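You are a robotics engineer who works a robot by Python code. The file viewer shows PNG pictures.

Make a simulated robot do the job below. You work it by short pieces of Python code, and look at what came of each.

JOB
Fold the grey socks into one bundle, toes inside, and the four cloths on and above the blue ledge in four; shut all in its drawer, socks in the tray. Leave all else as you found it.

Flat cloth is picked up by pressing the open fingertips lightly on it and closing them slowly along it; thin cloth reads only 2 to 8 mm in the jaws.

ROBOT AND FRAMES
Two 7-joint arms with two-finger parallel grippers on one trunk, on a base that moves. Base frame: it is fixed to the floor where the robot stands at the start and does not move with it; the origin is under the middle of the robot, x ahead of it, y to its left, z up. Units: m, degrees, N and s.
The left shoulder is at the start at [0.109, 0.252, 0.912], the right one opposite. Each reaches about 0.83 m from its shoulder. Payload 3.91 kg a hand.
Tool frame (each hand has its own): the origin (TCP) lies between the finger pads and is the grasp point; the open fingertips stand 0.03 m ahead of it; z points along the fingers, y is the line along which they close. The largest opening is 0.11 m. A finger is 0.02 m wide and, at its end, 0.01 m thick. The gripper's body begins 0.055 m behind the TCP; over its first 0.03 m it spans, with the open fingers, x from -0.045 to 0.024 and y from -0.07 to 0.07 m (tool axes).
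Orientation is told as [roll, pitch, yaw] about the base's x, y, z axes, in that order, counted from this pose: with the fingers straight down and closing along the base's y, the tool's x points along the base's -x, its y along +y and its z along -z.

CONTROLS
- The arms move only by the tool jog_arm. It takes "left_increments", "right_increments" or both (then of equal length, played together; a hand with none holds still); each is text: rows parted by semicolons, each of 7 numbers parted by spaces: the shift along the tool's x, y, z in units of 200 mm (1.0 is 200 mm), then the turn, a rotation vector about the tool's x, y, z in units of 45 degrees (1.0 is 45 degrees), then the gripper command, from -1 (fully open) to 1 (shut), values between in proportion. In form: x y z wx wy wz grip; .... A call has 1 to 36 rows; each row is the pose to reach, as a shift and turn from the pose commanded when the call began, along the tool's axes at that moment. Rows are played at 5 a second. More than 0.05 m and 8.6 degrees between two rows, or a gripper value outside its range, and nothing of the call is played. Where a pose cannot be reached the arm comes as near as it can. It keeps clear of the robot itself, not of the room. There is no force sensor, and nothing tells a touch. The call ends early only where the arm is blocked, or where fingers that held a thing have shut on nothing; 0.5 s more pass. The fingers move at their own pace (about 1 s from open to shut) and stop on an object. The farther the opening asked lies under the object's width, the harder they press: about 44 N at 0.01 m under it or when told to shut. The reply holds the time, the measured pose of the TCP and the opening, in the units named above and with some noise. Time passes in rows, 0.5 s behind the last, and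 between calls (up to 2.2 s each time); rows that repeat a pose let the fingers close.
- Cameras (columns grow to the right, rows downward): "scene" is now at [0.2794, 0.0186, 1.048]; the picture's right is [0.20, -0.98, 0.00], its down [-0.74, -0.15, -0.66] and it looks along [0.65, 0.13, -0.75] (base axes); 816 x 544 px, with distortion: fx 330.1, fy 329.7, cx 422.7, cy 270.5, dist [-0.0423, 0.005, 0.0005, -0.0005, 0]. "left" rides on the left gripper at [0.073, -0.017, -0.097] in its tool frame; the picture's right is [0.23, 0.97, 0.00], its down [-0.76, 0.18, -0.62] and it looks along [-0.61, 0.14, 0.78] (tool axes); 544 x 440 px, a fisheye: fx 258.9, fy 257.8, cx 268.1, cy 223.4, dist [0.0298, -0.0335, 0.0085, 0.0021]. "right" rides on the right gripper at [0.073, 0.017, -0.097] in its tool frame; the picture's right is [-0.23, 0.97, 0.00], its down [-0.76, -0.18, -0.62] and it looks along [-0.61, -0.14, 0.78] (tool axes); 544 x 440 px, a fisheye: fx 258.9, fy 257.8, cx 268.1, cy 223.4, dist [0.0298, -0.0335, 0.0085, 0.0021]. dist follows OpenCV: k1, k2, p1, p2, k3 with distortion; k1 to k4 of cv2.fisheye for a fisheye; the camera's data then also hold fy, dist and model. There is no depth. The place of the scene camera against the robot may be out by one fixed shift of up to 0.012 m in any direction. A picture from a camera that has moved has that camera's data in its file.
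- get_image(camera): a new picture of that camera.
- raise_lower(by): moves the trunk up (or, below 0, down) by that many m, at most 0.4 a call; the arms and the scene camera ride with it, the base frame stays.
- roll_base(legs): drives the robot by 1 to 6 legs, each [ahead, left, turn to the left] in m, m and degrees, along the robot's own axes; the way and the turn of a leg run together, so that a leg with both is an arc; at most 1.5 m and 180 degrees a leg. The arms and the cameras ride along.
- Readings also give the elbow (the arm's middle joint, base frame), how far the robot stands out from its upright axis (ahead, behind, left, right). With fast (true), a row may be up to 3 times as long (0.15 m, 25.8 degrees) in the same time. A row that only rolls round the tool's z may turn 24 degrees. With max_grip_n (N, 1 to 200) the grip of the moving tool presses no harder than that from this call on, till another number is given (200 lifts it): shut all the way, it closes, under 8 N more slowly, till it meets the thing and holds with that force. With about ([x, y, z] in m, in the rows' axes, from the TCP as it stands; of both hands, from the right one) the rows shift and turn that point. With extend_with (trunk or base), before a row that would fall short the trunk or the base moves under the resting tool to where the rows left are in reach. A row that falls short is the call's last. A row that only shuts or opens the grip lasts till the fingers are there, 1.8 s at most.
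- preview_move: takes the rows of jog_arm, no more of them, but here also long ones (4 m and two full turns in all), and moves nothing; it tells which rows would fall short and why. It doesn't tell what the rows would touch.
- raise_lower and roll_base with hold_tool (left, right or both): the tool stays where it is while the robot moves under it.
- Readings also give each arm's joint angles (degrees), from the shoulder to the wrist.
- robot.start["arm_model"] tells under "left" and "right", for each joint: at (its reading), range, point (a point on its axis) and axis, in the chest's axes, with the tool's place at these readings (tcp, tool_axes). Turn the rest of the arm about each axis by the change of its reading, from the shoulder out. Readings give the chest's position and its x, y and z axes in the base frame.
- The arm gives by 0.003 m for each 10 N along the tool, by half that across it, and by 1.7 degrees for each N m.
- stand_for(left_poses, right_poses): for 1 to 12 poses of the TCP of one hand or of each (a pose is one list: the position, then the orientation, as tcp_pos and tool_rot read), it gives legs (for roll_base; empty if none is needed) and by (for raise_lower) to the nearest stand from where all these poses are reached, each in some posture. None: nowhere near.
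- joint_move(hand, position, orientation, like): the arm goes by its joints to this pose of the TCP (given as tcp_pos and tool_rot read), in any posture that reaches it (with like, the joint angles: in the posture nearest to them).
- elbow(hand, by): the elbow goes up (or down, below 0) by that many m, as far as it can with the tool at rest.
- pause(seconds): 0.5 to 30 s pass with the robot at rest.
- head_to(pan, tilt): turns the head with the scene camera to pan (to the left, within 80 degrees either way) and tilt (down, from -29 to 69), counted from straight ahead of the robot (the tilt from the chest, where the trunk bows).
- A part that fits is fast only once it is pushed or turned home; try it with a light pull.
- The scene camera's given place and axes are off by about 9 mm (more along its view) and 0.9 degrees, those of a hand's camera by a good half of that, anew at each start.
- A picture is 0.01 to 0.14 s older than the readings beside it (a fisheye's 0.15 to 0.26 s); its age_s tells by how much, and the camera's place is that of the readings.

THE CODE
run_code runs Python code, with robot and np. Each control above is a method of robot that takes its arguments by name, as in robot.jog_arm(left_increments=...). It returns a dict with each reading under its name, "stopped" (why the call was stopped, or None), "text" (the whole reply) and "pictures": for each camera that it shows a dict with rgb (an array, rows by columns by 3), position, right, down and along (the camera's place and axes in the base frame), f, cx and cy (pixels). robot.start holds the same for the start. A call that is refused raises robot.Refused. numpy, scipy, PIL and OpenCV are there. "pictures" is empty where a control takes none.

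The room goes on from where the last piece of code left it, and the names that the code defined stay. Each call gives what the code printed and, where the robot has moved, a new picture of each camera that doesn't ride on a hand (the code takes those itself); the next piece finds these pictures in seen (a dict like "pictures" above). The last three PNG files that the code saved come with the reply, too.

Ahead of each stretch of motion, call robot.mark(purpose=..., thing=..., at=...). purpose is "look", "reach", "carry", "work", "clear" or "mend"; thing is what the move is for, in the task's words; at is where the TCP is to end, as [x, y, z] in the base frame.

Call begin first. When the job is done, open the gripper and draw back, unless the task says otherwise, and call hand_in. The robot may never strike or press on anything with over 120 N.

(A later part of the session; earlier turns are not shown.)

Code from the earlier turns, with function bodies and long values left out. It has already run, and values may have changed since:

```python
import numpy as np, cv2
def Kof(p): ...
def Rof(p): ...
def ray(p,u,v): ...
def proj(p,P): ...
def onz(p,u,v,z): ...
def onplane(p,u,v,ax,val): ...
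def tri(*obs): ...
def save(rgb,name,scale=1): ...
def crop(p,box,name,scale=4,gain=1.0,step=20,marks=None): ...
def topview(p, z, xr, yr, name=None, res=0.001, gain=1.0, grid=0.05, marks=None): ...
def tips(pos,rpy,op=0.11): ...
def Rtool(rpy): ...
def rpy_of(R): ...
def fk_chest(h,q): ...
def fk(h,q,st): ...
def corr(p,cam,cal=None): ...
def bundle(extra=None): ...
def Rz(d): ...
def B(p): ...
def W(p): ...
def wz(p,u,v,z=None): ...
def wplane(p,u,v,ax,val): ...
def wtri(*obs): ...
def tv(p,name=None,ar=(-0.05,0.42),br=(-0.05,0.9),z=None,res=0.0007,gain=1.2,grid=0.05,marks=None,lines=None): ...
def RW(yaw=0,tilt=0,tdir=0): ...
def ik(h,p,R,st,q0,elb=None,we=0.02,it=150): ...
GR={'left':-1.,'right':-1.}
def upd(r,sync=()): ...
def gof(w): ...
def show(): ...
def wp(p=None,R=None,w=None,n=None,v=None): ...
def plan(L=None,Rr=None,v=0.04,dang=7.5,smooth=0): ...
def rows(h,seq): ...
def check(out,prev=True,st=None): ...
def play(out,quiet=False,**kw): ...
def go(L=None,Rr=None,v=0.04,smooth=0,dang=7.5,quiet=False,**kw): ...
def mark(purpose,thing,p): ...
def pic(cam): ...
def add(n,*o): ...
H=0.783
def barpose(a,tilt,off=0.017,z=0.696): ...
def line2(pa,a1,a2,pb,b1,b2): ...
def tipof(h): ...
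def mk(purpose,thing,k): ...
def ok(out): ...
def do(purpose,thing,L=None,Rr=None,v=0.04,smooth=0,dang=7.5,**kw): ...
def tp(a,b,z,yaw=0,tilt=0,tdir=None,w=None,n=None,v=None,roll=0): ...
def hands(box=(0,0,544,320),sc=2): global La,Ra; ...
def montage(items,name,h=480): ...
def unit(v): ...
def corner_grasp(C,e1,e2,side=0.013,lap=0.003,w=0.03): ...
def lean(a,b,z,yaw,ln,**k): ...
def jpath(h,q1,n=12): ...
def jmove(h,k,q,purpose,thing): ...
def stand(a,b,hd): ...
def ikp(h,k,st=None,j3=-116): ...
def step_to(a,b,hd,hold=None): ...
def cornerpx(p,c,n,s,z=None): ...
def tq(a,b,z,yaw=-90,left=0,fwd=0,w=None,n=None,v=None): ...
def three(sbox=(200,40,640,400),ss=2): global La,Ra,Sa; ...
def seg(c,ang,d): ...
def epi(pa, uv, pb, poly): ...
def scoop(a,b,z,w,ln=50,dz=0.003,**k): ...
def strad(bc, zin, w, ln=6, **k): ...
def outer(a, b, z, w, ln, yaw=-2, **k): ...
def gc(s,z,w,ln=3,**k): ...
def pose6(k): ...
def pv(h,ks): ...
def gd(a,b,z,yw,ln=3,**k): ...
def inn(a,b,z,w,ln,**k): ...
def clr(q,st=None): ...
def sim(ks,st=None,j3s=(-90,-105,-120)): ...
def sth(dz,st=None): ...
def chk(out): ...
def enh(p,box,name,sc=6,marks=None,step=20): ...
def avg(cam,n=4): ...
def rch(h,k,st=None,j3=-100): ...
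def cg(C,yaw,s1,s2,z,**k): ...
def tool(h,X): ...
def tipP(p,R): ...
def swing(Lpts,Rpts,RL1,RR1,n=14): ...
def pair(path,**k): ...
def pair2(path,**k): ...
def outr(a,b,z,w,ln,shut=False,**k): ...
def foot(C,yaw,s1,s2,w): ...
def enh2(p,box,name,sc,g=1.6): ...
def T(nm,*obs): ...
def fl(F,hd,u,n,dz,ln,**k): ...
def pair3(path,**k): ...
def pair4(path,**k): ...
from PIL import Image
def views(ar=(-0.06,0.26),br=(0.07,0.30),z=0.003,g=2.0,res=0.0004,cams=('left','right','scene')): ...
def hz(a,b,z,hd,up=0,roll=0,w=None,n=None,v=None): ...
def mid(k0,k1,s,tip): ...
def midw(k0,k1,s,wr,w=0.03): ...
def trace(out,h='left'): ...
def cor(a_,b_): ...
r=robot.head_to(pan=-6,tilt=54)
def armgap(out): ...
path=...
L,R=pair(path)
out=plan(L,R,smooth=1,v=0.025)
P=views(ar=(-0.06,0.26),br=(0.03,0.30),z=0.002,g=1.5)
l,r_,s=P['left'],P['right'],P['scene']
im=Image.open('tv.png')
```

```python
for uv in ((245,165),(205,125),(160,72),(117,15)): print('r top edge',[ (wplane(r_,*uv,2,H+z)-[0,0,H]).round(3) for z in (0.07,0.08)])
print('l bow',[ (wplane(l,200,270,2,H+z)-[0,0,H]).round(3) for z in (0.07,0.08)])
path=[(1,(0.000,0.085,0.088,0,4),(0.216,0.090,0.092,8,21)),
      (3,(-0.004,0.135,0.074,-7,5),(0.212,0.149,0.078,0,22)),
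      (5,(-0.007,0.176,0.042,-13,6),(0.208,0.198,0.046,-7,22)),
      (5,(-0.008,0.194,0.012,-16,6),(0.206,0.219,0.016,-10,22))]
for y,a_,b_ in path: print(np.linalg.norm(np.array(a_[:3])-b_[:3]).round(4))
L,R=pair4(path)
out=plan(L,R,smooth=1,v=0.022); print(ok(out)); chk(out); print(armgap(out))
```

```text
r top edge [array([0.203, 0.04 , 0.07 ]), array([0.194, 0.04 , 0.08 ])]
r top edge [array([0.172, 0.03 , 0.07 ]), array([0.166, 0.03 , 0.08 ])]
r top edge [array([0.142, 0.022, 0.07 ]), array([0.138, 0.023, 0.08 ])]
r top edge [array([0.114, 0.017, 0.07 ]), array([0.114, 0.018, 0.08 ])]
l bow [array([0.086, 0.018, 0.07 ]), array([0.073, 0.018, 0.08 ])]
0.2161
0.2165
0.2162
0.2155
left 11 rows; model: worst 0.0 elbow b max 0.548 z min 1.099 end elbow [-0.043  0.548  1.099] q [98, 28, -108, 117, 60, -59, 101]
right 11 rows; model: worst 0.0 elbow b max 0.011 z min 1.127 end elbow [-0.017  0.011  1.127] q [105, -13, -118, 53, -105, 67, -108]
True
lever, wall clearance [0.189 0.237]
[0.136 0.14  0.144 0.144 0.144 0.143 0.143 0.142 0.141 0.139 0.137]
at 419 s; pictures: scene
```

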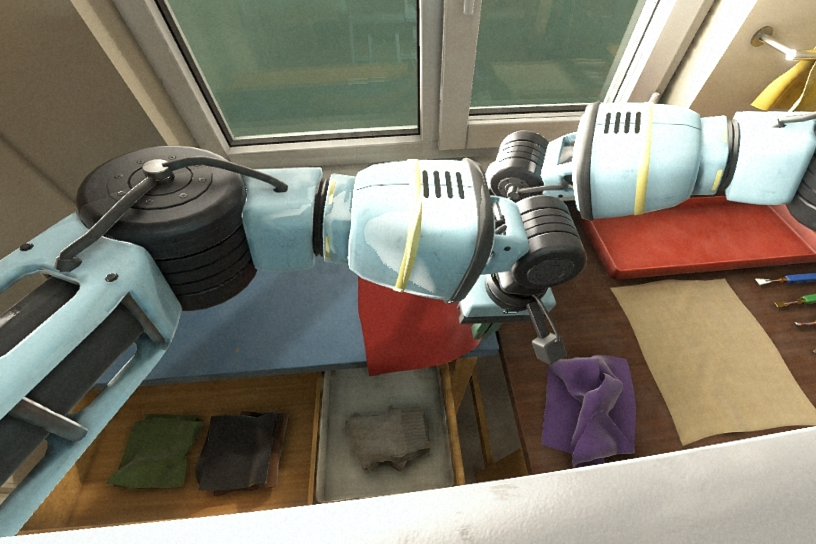

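```python
path=[(1,(-0.002,0.085,0.088,0,4),(0.216,0.090,0.092,8,21)),
      (3,(-0.006,0.135,0.074,-7,5),(0.213,0.149,0.078,0,22)),
      (5,(-0.009,0.176,0.042,-13,6),(0.210,0.198,0.046,-7,22)),
      (5,(-0.010,0.194,0.013,-16,6),(0.209,0.219,0.017,-10,22))]
L,R=pair4(path)
do('work','red cloth',L,R,smooth=1,v=0.022)
P=views(ar=(-0.06,0.26),br=(0.07,0.30),z=0.002,g=1.5); l,r_,s=P['left'],P['right'],P['scene']
im=Image.open('tv.png'); im.resize((im.width*4//5,im.height*4//5)).save('tv2.png')
Image.fromarray(np.hstack([l['rgb'],r_['rgb']])).resize((1632,660)).save('h.png')
```

```text
left 11 rows; model: worst 0.0 elbow b max 0.548 z min 1.1 end elbow [-0.043  0.548  1.1  ] q [98, 28, -108, 117, 60, -59, 101]
right 11 rows; model: worst 0.0 elbow b max 0.013 z min 1.127 end elbow [-0.017  0.013  1.127] q [105, -13, -118, 52, -105, 66, -109]
left tcp [-0.0133  0.2025  0.8247] err [-0.0003  0.0002  0.    ] z-axis [ 0.1  -0.28 -0.95] open 0.002 elbow [-0.041  0.548  1.103] q [99, 28, -109, 117, 59, -58, 102]
right tcp [0.198  0.2233 0.8287] err [ 0.0001 -0.0005  0.0012] z-axis [ 0.37 -0.16 -0.92] open 0.0017 elbow [-0.016  0.01   1.126] q [105, -12, -117, 53, -106, 67, -109]
t 421.2 chest [-0.352  0.16   1.188] stopped None
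tips {'left': array([-0.0102,  0.1941,  0.0124]), 'right': array([0.2091, 0.2185, 0.0154])}
at 421 s; pictures: scene, tv.png, tv2.png, h.png
```

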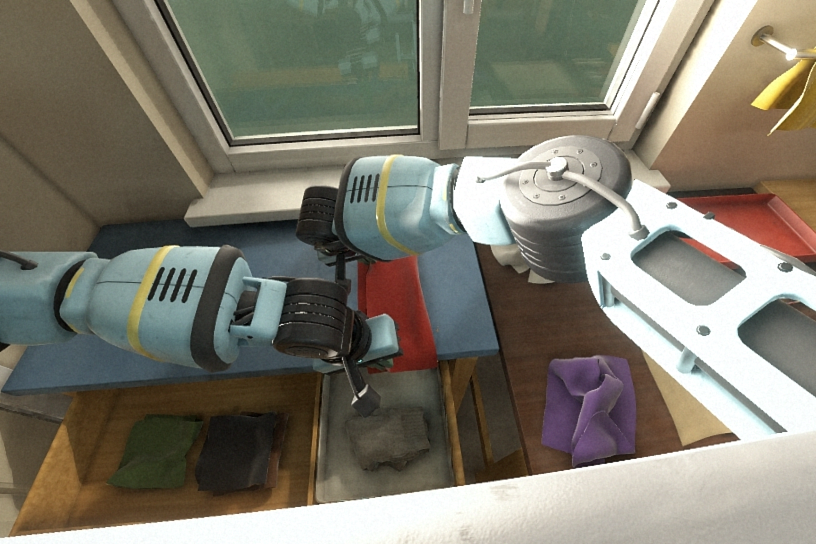

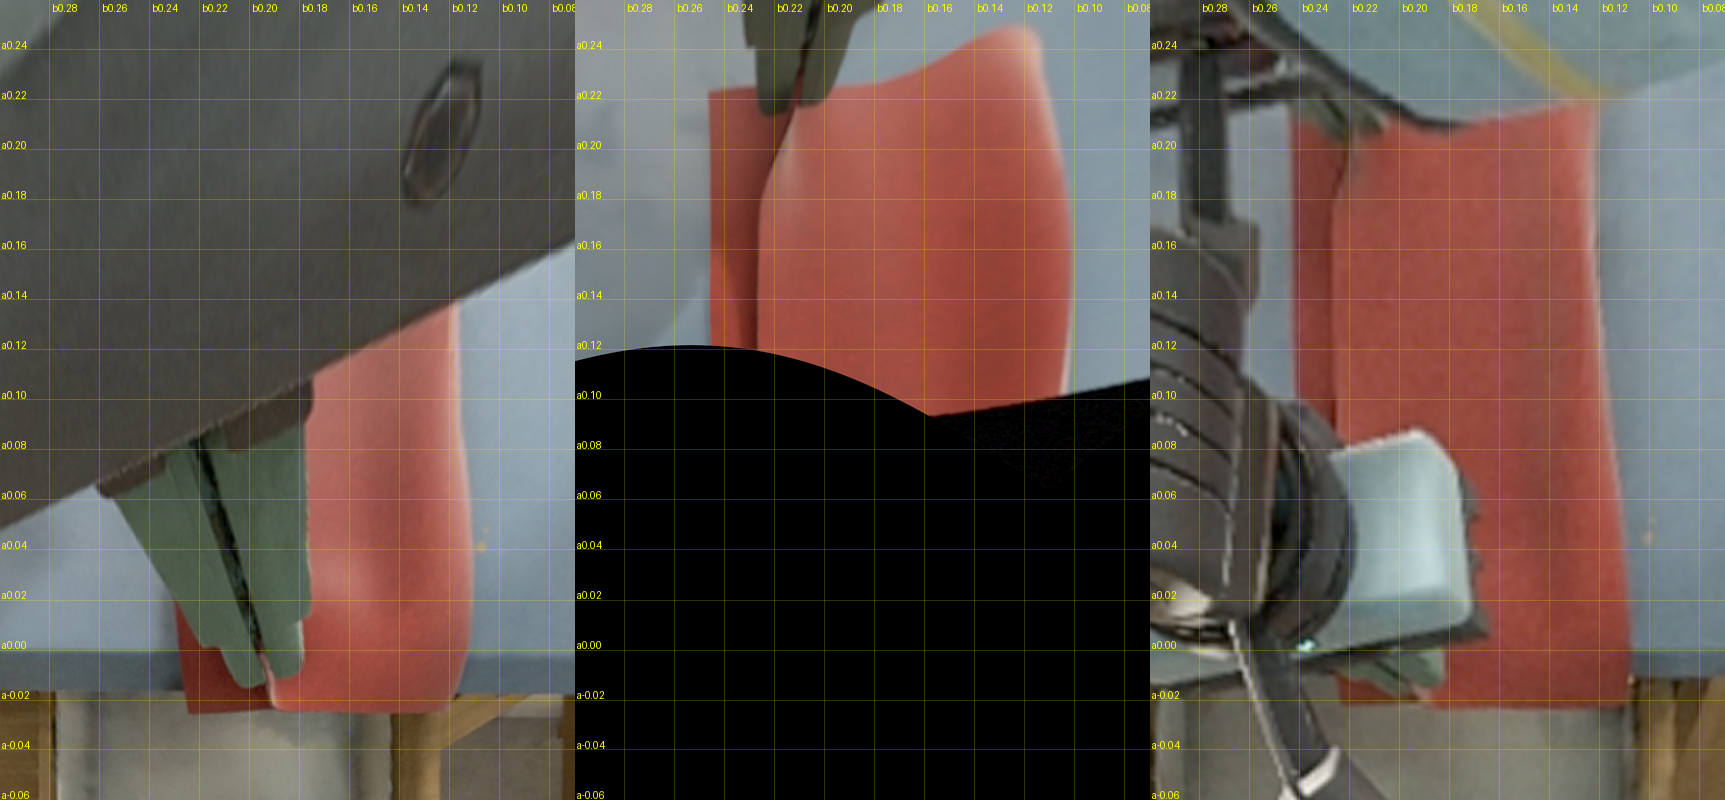

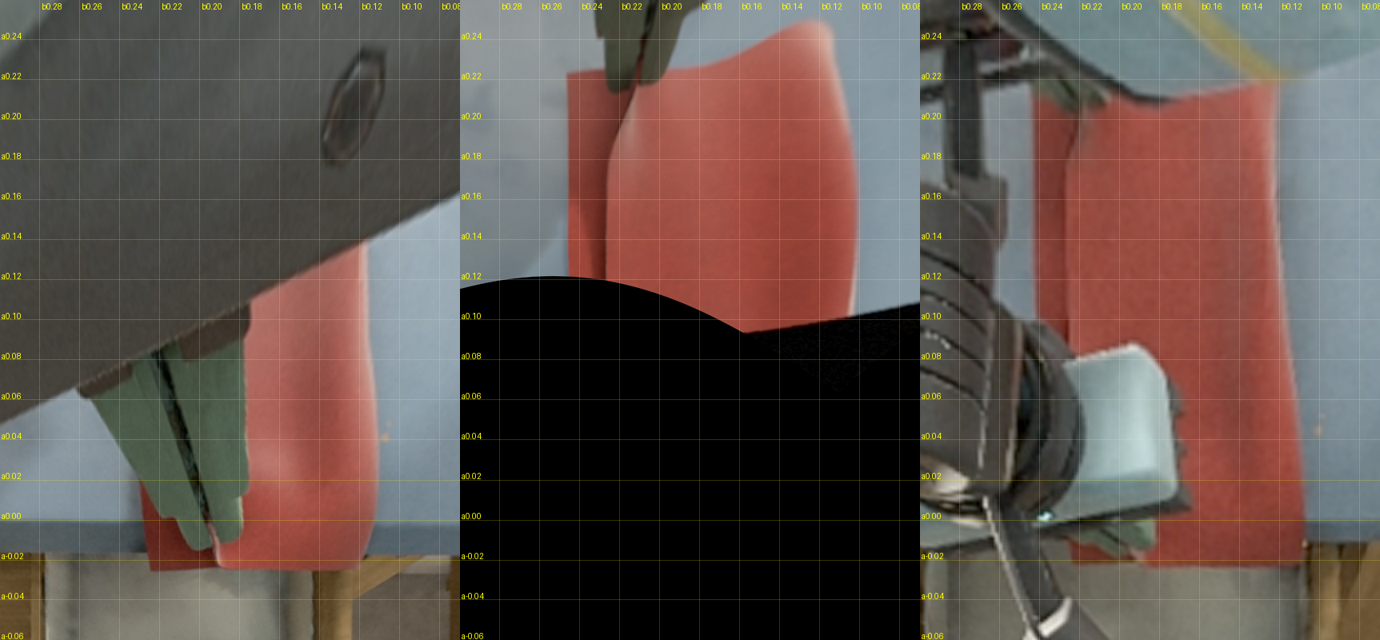

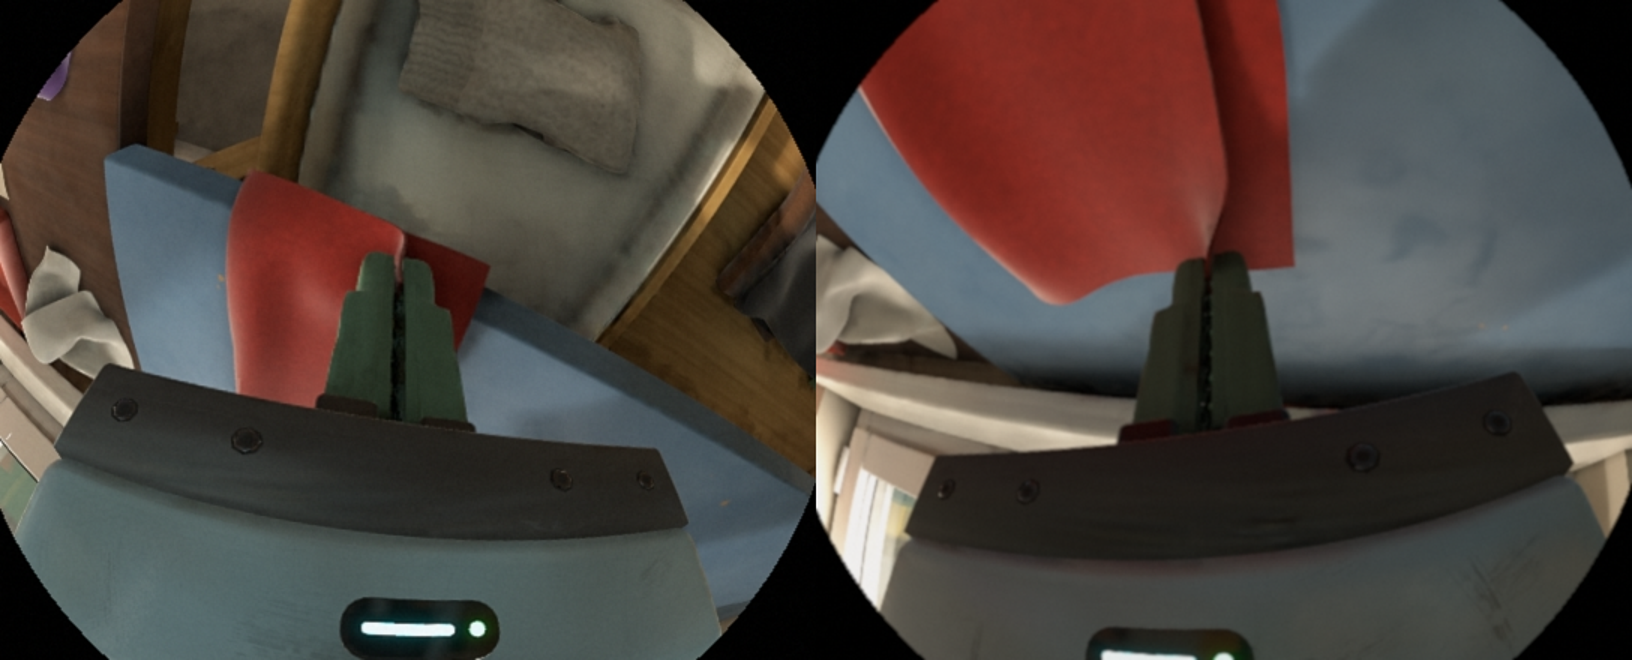

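```python
R=[tq(0.210,0.227,0.016,5,-10,22,n=2),tq(0.210,0.234,0.017,5,-10,22,w=0.018,n=3),tq(0.211,0.243,0.026,5,-9,22,w=0.024,n=2),tq(0.214,0.236,0.06,4,-4,20,w=0.028,n=2),tq(0.225,0.17,0.10,0,5,17,w=0.028,n=3),tq(0.215,0.07,0.135,-25,18,12,w=0.028,n=5),tq(0.14,-0.03,0.17,-70,35,5,w=0.028,n=8)]
L=[tq(-0.009,0.198,0.012,5,-16,6,n=2),tq(-0.009,0.206,0.013,5,-16,6,w=0.018,n=3),tq(-0.009,0.219,0.020,5,-15,6,w=0.024,n=2),tq(-0.012,0.225,0.05,3,-12,8,w=0.03,n=3),tq(-0.018,0.215,0.065,-10,-6,12,w=0.04,n=5),tq(-0.02,0.185,0.06,-50,0,25,w=0.048,n=10)]
out=plan(L,R); print(ok(out)); chk(out); print(armgap(out))
do('clear','red cloth',L,R)
P=views(ar=(-0.06,0.26),br=(0.07,0.30),z=0.004,g=1.5); l,r_,s=P['left'],P['right'],P['scene']
Image.fromarray(np.hstack([l['rgb'],r_['rgb']])).resize((1632,660)).save('h.png')
```

```text
left 33 rows; model: worst 0.0 elbow b max 0.567 z min 1.104 end elbow [-0.004  0.436  1.185] q [116, 8, -120, 125, 52, -78, 77]
right 33 rows; model: worst 0.0 elbow b max 0.032 z min 1.119 end elbow [-0.115 -0.347  1.169] q [110, 56, -95, 99, -67, 57, -75]
True
lever, wall clearance [0.175 0.218]
[0.139 0.137 0.137 0.137 0.136 0.138 0.139 0.149 0.158 0.168 0.182 0.196
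 0.211 0.225 0.239 0.249 0.255 0.26  0.265 0.271 0.277 0.283 0.289 0.296
 0.302 0.305 0.308 0.312 0.317 0.323 0.329 0.336 0.344]
left 33 rows; model: worst 0.0 elbow b max 0.567 z min 1.104 end elbow [-0.004  0.436  1.185] q [116, 8, -120, 125, 52, -78, 77]
right 33 rows; model: worst 0.0 elbow b max 0.032 z min 1.119 end elbow [-0.115 -0.347  1.169] q [110, 56, -95, 99, -67, 57, -75]
left tcp [-0.033   0.1849  0.8698] err [-0.0003 -0.0001 -0.0004] z-axis [ 0.42 -0.   -0.91] open 0.0488 elbow [-0.004  0.436  1.184] q [115, 8, -120, 125, 52, -78, 77]
right tcp [ 0.1379 -0.0473  0.9778] err [ 0.     -0.0001  0.0003] z-axis [ 0.07  0.58 -0.81] open 0.0267 elbow [-0.116 -0.348  1.171] q [110, 56, -96, 99, -67, 57, -75]
t 428.5 chest [-0.352  0.16   1.189] stopped None
tips {'left': array([-0.0203,  0.1848,  0.0574]), 'right': array([ 0.1401, -0.03  ,  0.1662])}
at 428 s; pictures: scene, tv.png, h.png
```

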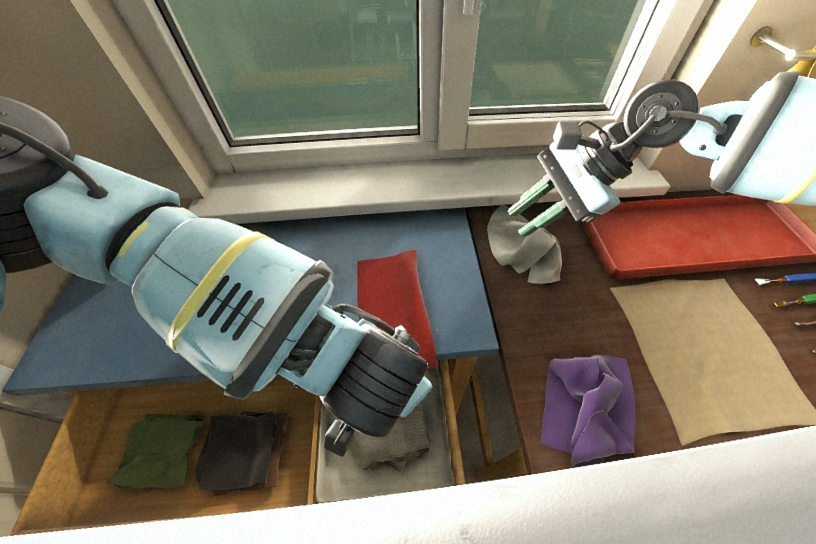

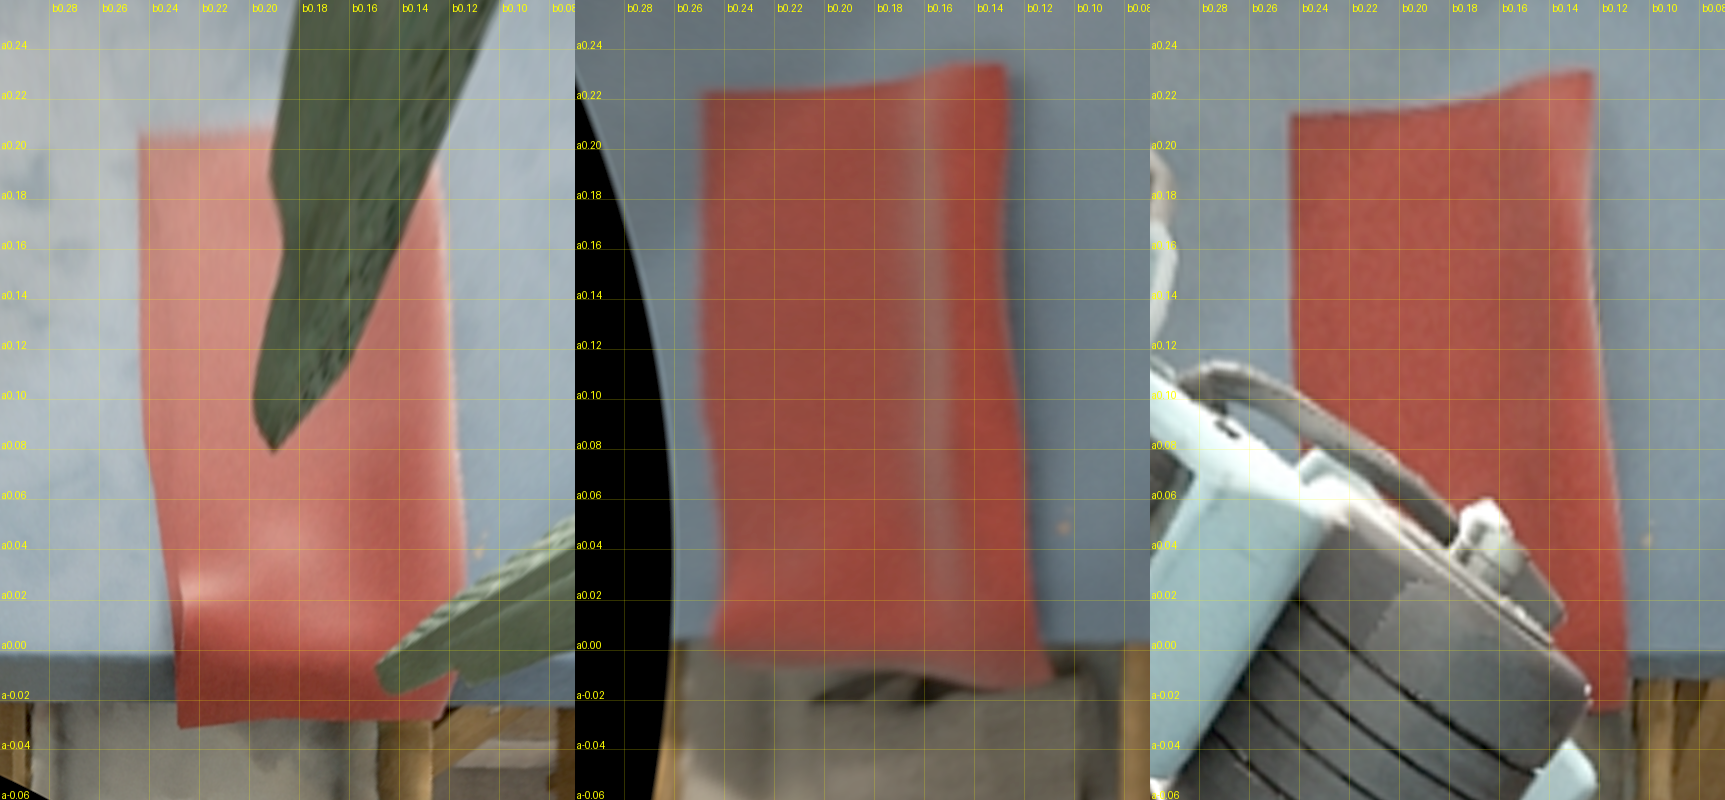

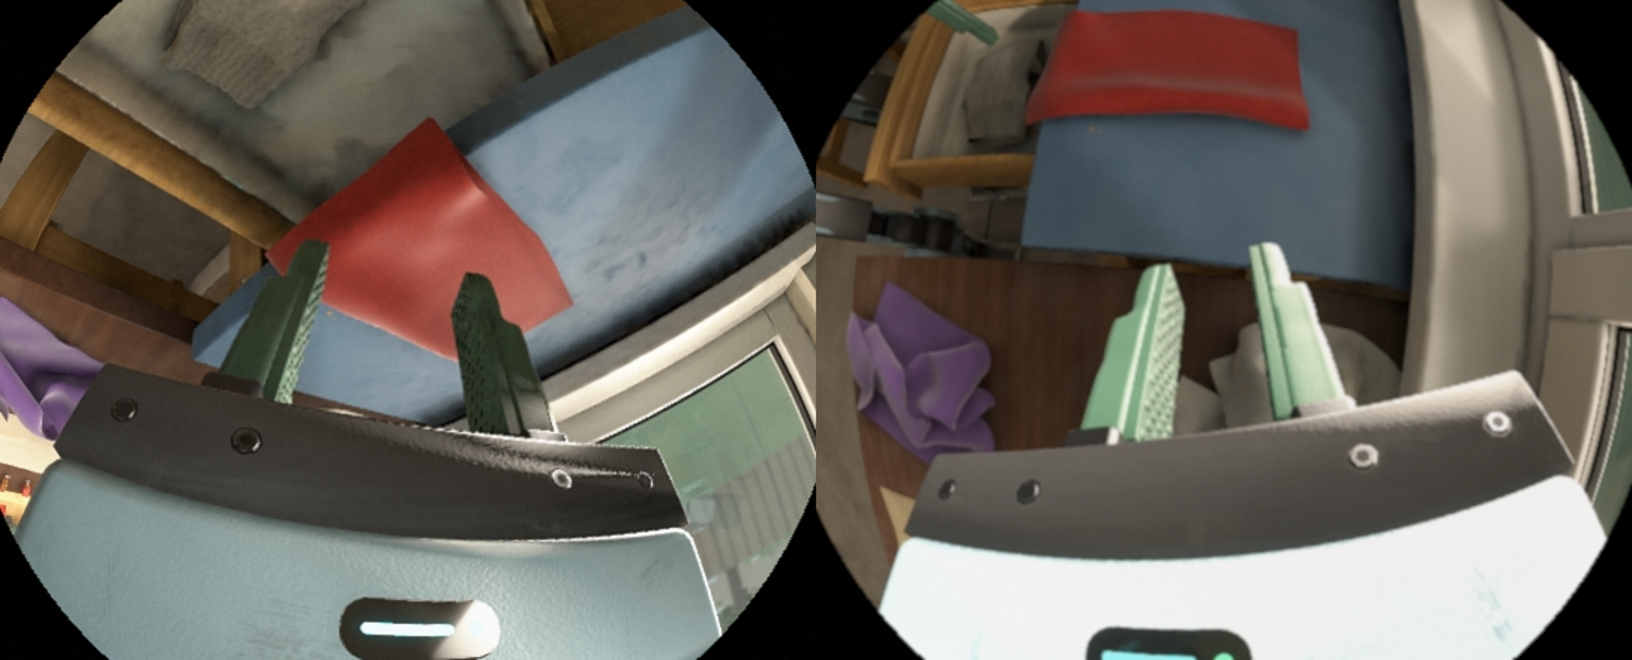

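```python
bg=0.171
L=[outr(-0.044,bg,0.002,0.046,44),outr(-0.038,bg,-0.029,0.046,50,n=3),outr(-0.020,bg,-0.030,0.046,50,n=2),outr(-0.0075,bg,-0.029,0.044,50,n=2)]
do('reach','red cloth',L,smooth=1)
l=avg('left',3); enh2(l,(130,60,420,300),'l.png',4,1.5)
```

```text
left 13 rows; model: worst 0.0 elbow b max 0.418 z min 1.14 end elbow [-0.021  0.313  1.147] q [110, -15, -145, 113, 31, -87, 65]
left tcp [-0.0164  0.171   0.7896] err [-0.     -0.     -0.0005] z-axis [ 0.77 -0.   -0.64] open 0.0429 elbow [-0.017  0.372  1.096] q [101, -4, -135, 114, 22, -94, 51]
right tcp [ 0.1381 -0.0473  0.9783] err [ 0.0002 -0.0002  0.0008] z-axis [ 0.07  0.57 -0.82] open 0.0267 elbow [-0.116 -0.348  1.171] q [110, 56, -96, 99, -67, 57, -75]
t 431.5 chest [-0.352  0.16   1.189] stopped None
tips {'left': array([ 0.0066,  0.1709, -0.0127])}
at 432 s; pictures: scene, l.png
```

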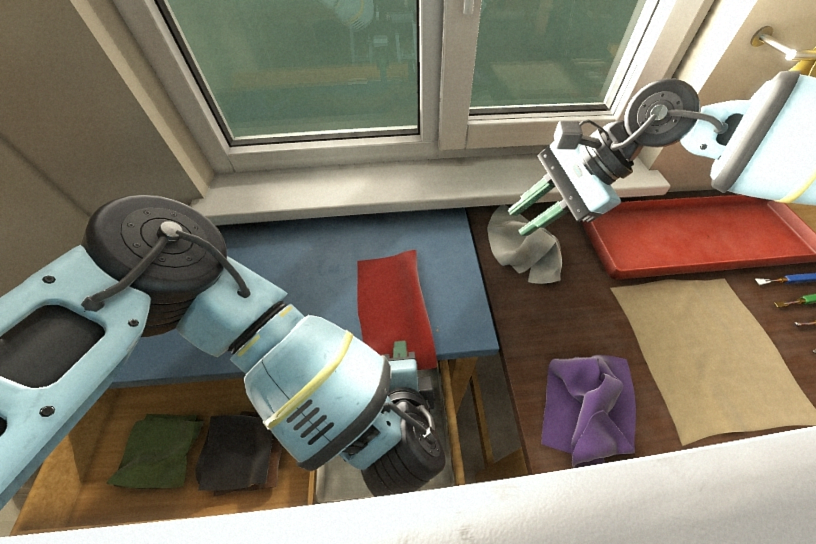

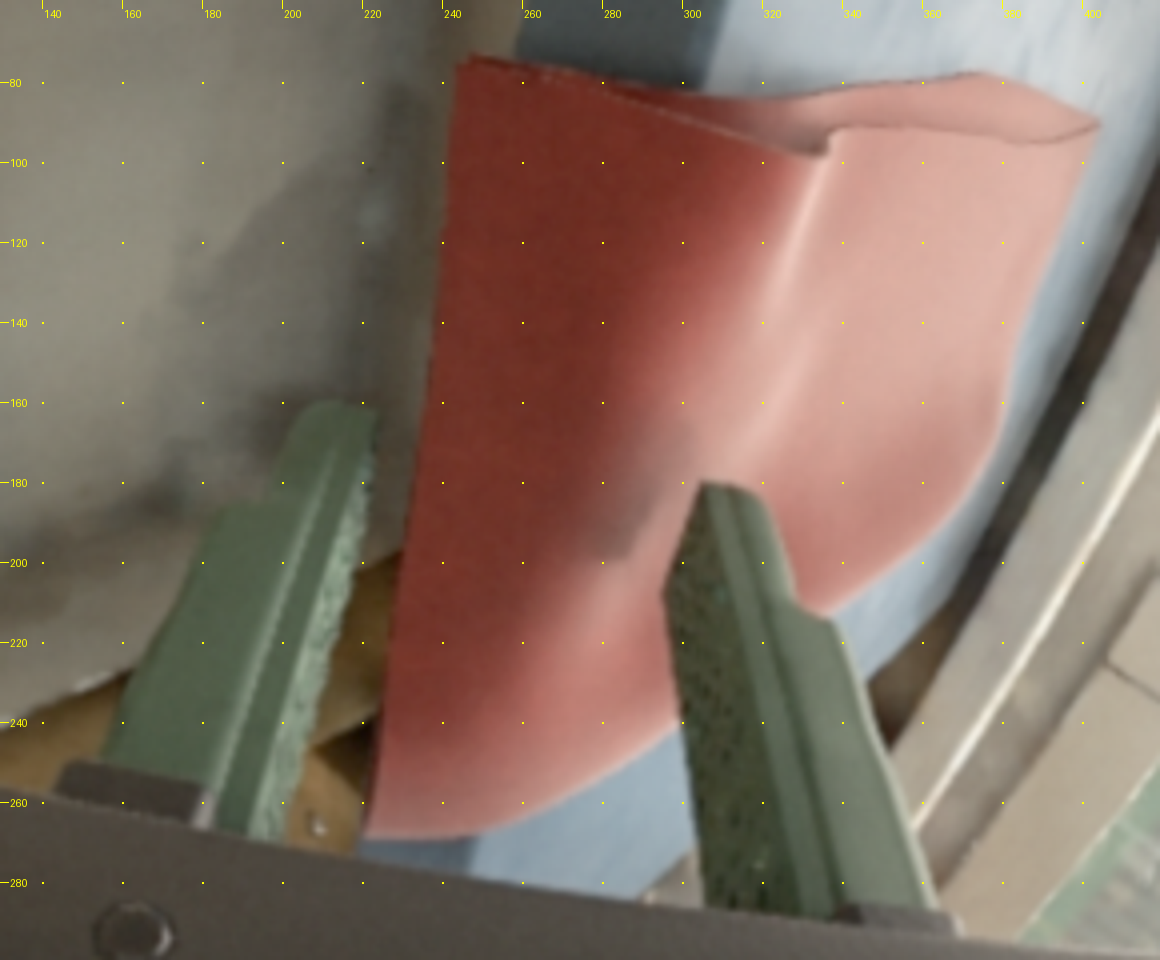

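```python
L=[outr(-0.0065,bg,-0.014,0.028,50,n=2),outr(-0.005,bg,-0.001,0.004,50,shut=True,n=4)]
do('reach','red cloth',L)
P=views(ar=(-0.06,0.26),br=(0.07,0.30),z=0.004,g=1.5,cams=('right','scene')); l=avg('left',3); enh2(l,(130,60,420,300),'l.png',4,1.5)
```

```text
left 6 rows; model: worst 0.0 elbow b max 0.372 z min 1.098 end elbow [-0.016  0.371  1.1  ] q [102, -4, -134, 116, 23, -96, 51]
left tcp [-0.0266  0.1711  0.8027] err [ 0.0001  0.0001 -0.0001] z-axis [ 0.77 -0.   -0.64] open 0.0162 elbow [-0.016  0.372  1.099] q [101, -4, -134, 116, 22, -96, 51]
right tcp [ 0.138  -0.0474  0.9783] err [ 0.0001 -0.0002  0.0008] z-axis [ 0.07  0.57 -0.82] open 0.0267 elbow [-0.116 -0.348  1.171] q [110, 56, -96, 99, -67, 57, -75]
t 433.0 chest [-0.352  0.16   1.189] stopped None
tips {'left': array([-0.0035,  0.1709,  0.0005])}
at 433 s; pictures: scene, tv.png, l.png
```

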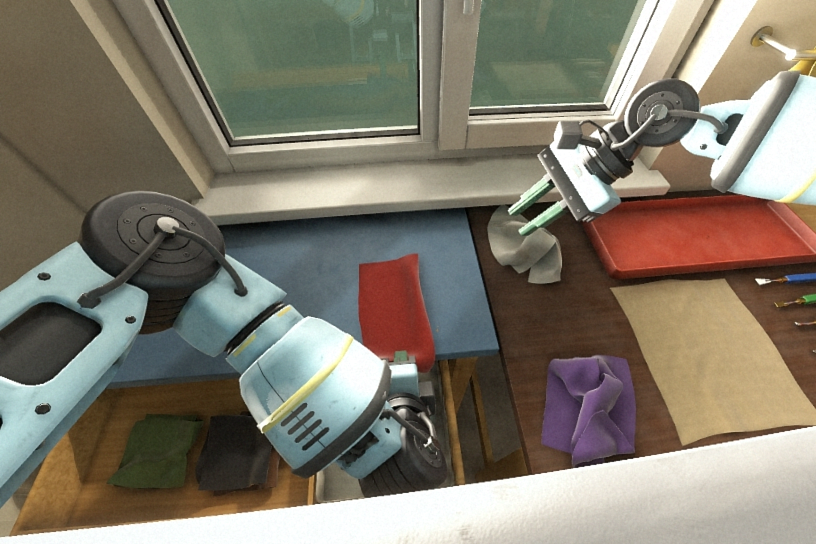

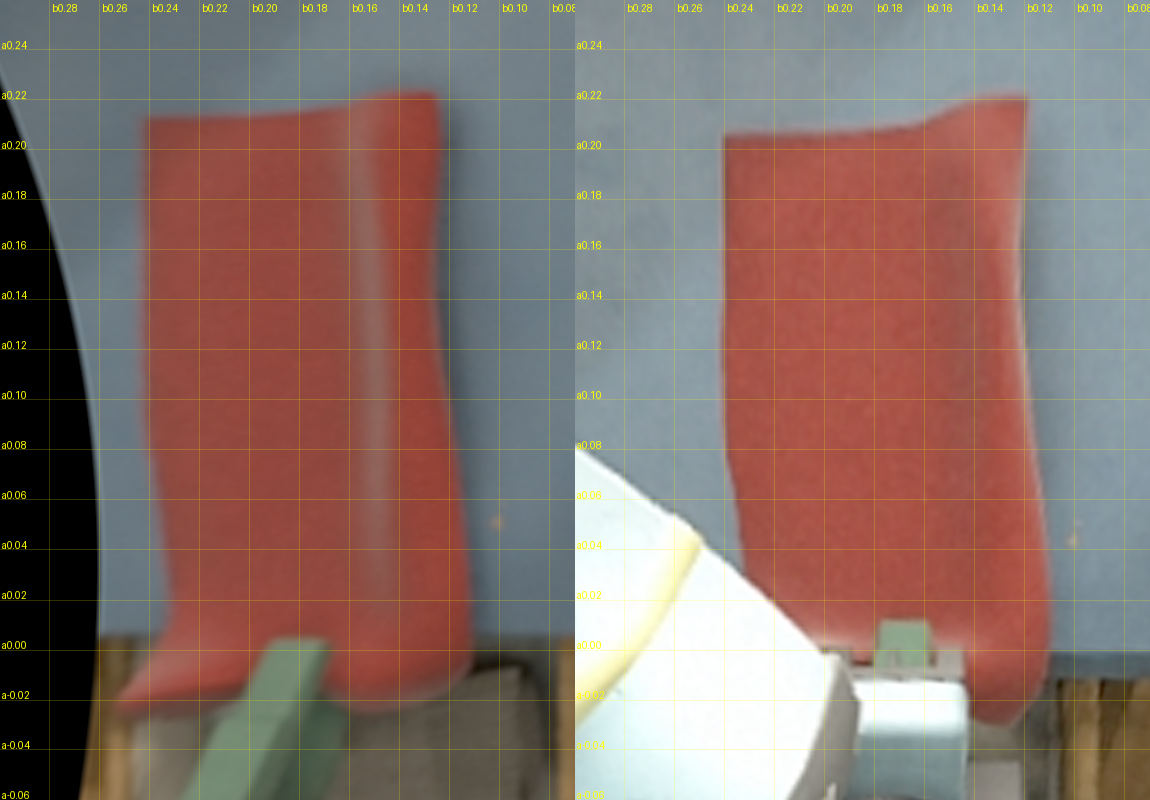

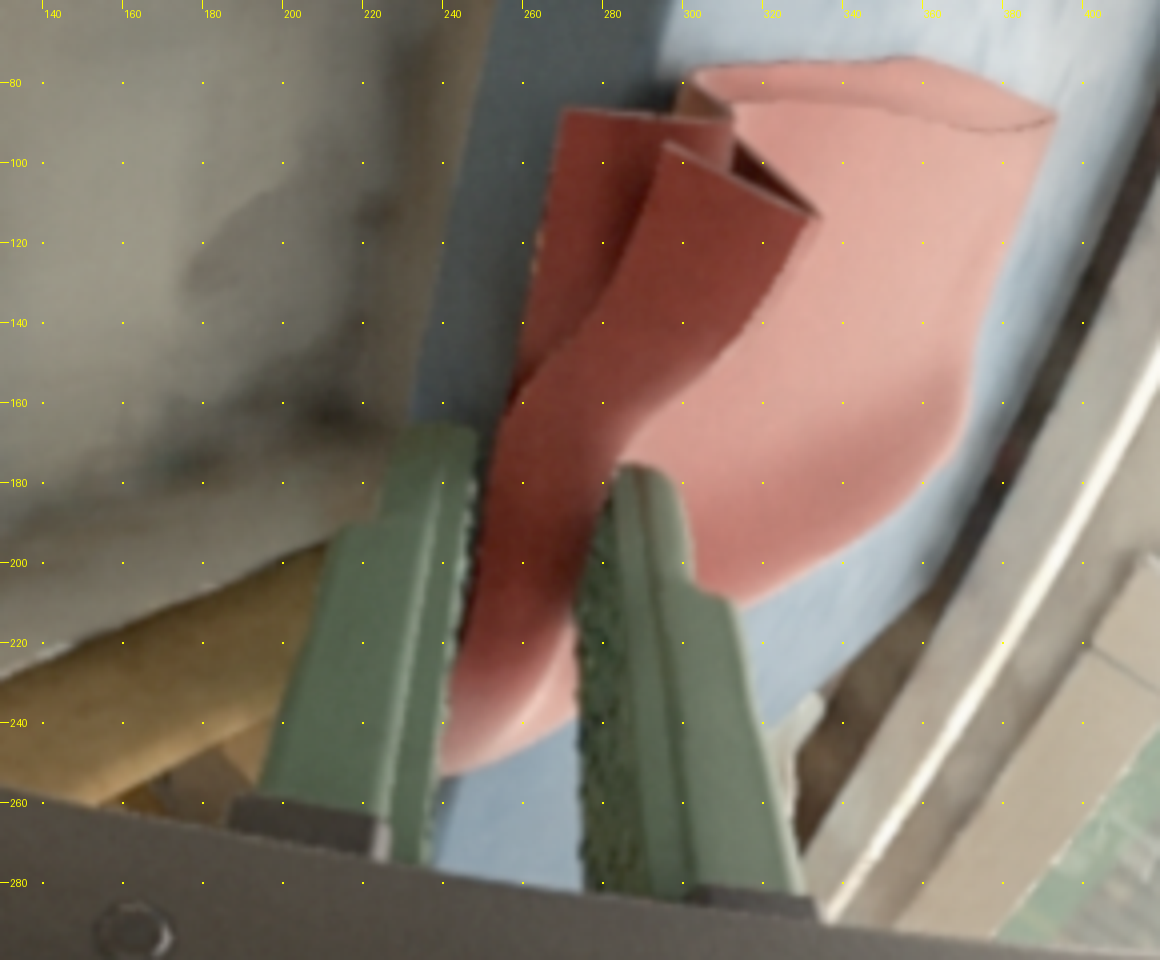

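```python
r=robot.get_image(camera='left'); print(r['left_opening'],r['time'],GR)
l=avg('left',3); enh2(l,(200,70,360,280),'l.png',5,1.7); enh2(avg('right',3),(110,0,230,100),'r.png',7,1.5)
```

```text
Traceback (most recent call last):
  File "code216", line 1, in <module>
    r=robot.get_image(camera='left'); print(r['left_opening'],r['time'],GR)
                                            ~^^^^^^^^^^^^^^^^
KeyError: 'left_opening'
at 433 s; pictures: none, as the robot has not moved
```

```python
print(r.keys(), r['text'][:300], GR)
l=avg('left',3); enh2(l,(200,70,360,280),'l.png',5,1.7); enh2(avg('right',3),(110,0,230,100),'r.png',7,1.5)
```

```text
dict_keys(['stopped', 'text', 'taken', 'pictures']) taken {'left': 1.0, 'right': 0.49090909090909085}
at 433 s; pictures: l.png, r.png
```

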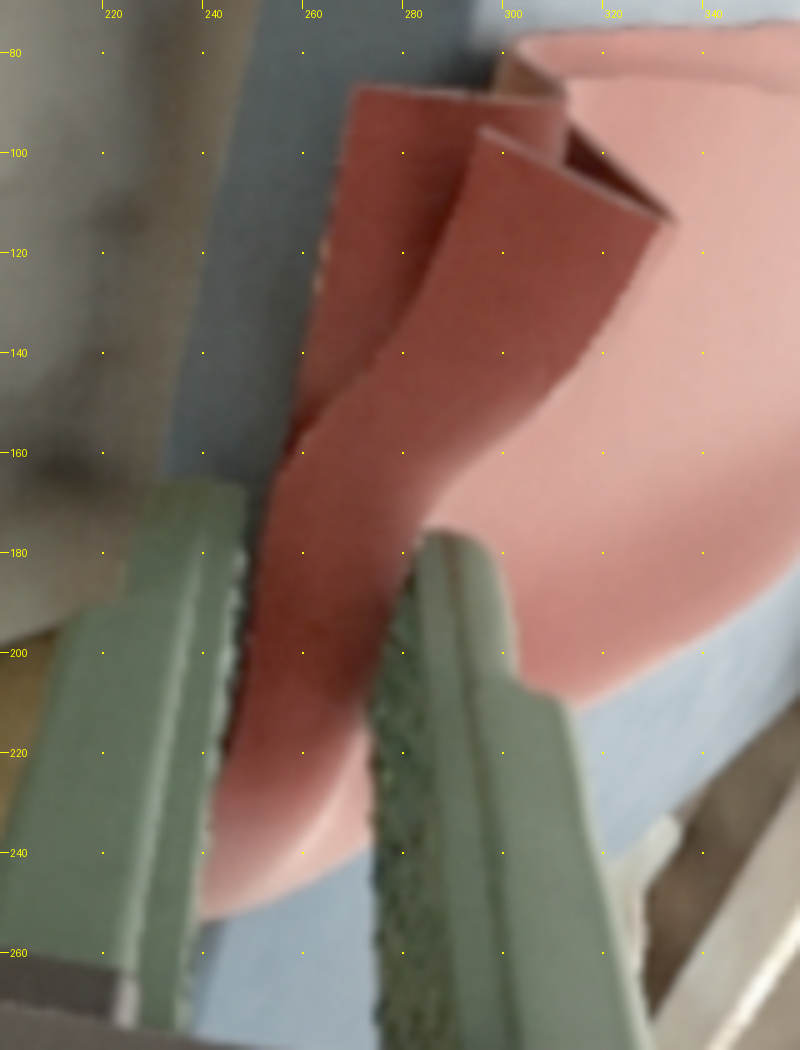

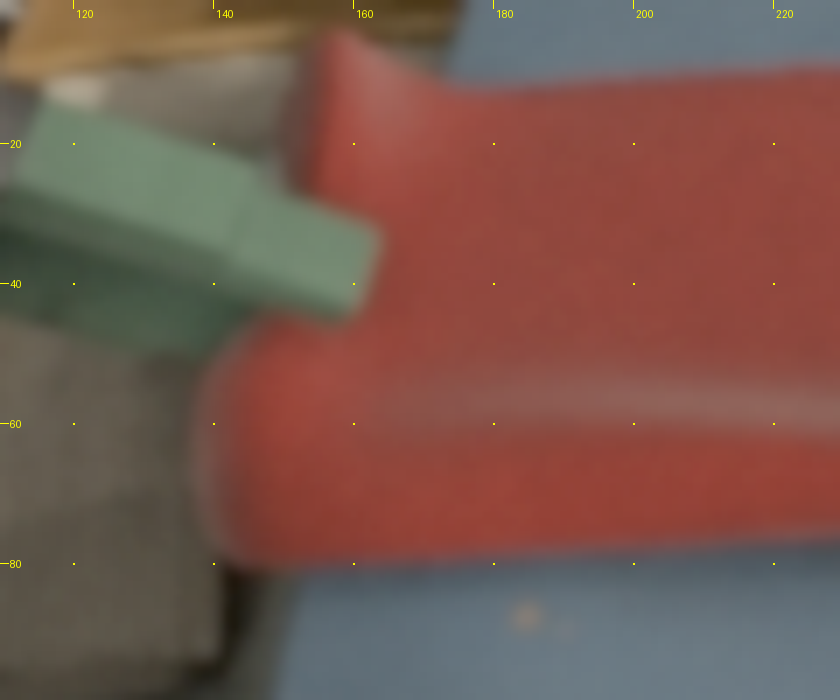

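```python
L=[outr(-0.0085,bg,-0.005,0.030,50,n=3),outr(-0.015,bg,0.002,0.030,54,n=3)]
do('mend','red cloth',L)
l=avg('left',3); enh2(l,(200,70,360,280),'l.png',5,1.7); enh2(avg('right',3),(110,0,230,100),'r.png',7,1.5)
```

```text
left 6 rows; model: worst 0.0 elbow b max 0.375 z min 1.1 end elbow [-0.017  0.364  1.1  ] q [101, -6, -135, 118, 21, -101, 53]
left tcp [-0.031   0.1711  0.8142] err [-0.0006  0.0001 -0.0006] z-axis [ 0.81 -0.   -0.59] open 0.0304 elbow [-0.017  0.365  1.099] q [101, -5, -135, 118, 21, -101, 52]
right tcp [ 0.138  -0.0474  0.9783] err [ 0.0001 -0.0002  0.0008] z-axis [ 0.07  0.57 -0.82] open 0.0267 elbow [-0.116 -0.348  1.171] q [110, 56, -96, 99, -67, 57, -75]
t 434.5 chest [-0.352  0.16   1.189] stopped None
tips {'left': array([-0.0068,  0.171 ,  0.0135])}
at 435 s; pictures: scene, l.png, r.png
```

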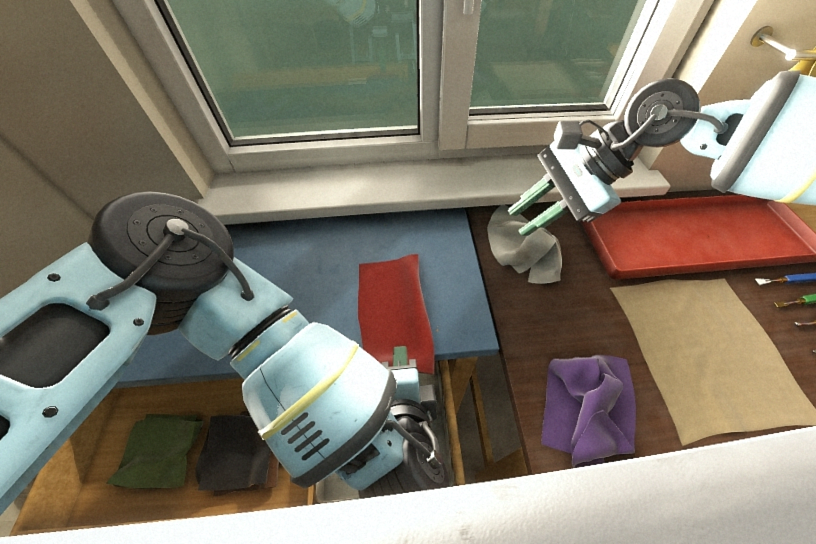

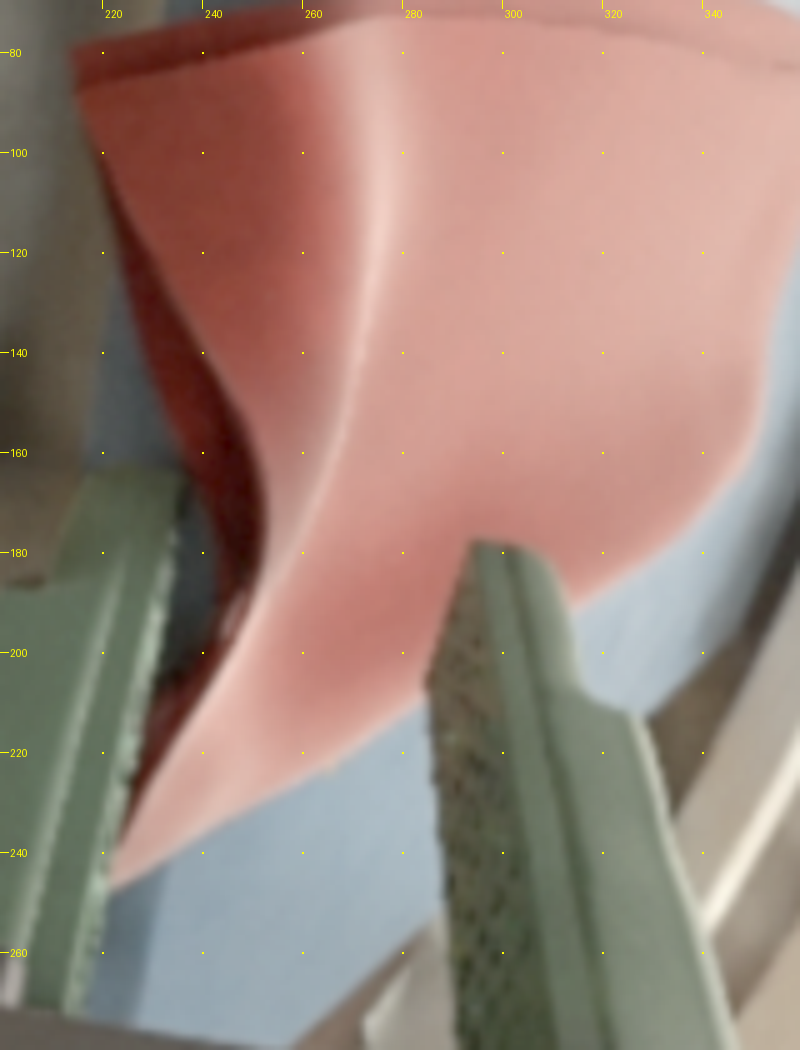

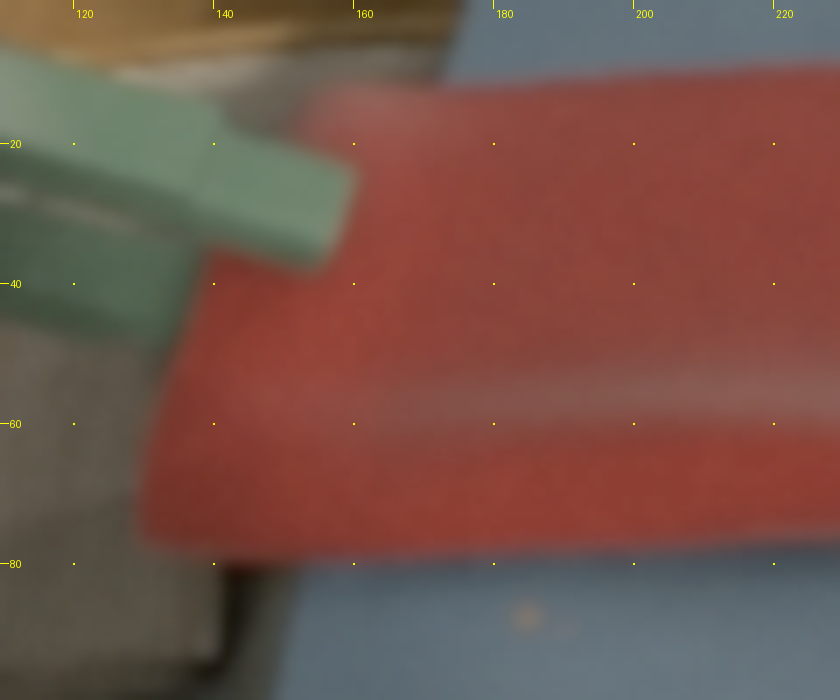

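```python
L=[outr(-0.0145,bg,0.002,0.016,52,n=2),outr(-0.014,bg,0.003,0.003,50,shut=True,n=3)]
do('reach','red cloth',L)
l=avg('left',3); enh2(l,(200,70,360,280),'l.png',5,1.7); enh2(avg('right',3),(110,0,230,100),'r.png',7,1.5)
P=views(ar=(-0.06,0.26),br=(0.07,0.30),z=0.004,g=1.5,cams=('right','scene'))
```

```text
left 5 rows; model: worst 0.0 elbow b max 0.371 z min 1.097 end elbow [-0.017  0.371  1.097] q [101, -4, -134, 118, 23, -99, 51]
left tcp [-0.0362  0.1711  0.8061] err [-0.0002  0.0001 -0.0003] z-axis [ 0.77 -0.   -0.64] open 0.0026 elbow [-0.017  0.369  1.099] q [101, -5, -134, 118, 23, -98, 52]
right tcp [ 0.138  -0.0474  0.9782] err [ 0.0001 -0.0002  0.0007] z-axis [ 0.07  0.57 -0.82] open 0.0267 elbow [-0.116 -0.347  1.172] q [110, 56, -96, 99, -67, 57, -75]
t 436.3 chest [-0.353  0.16   1.189] stopped None
tips {'left': array([-0.0131,  0.171 ,  0.0038])}
at 436 s; pictures: scene, l.png, r.png, tv.png
```

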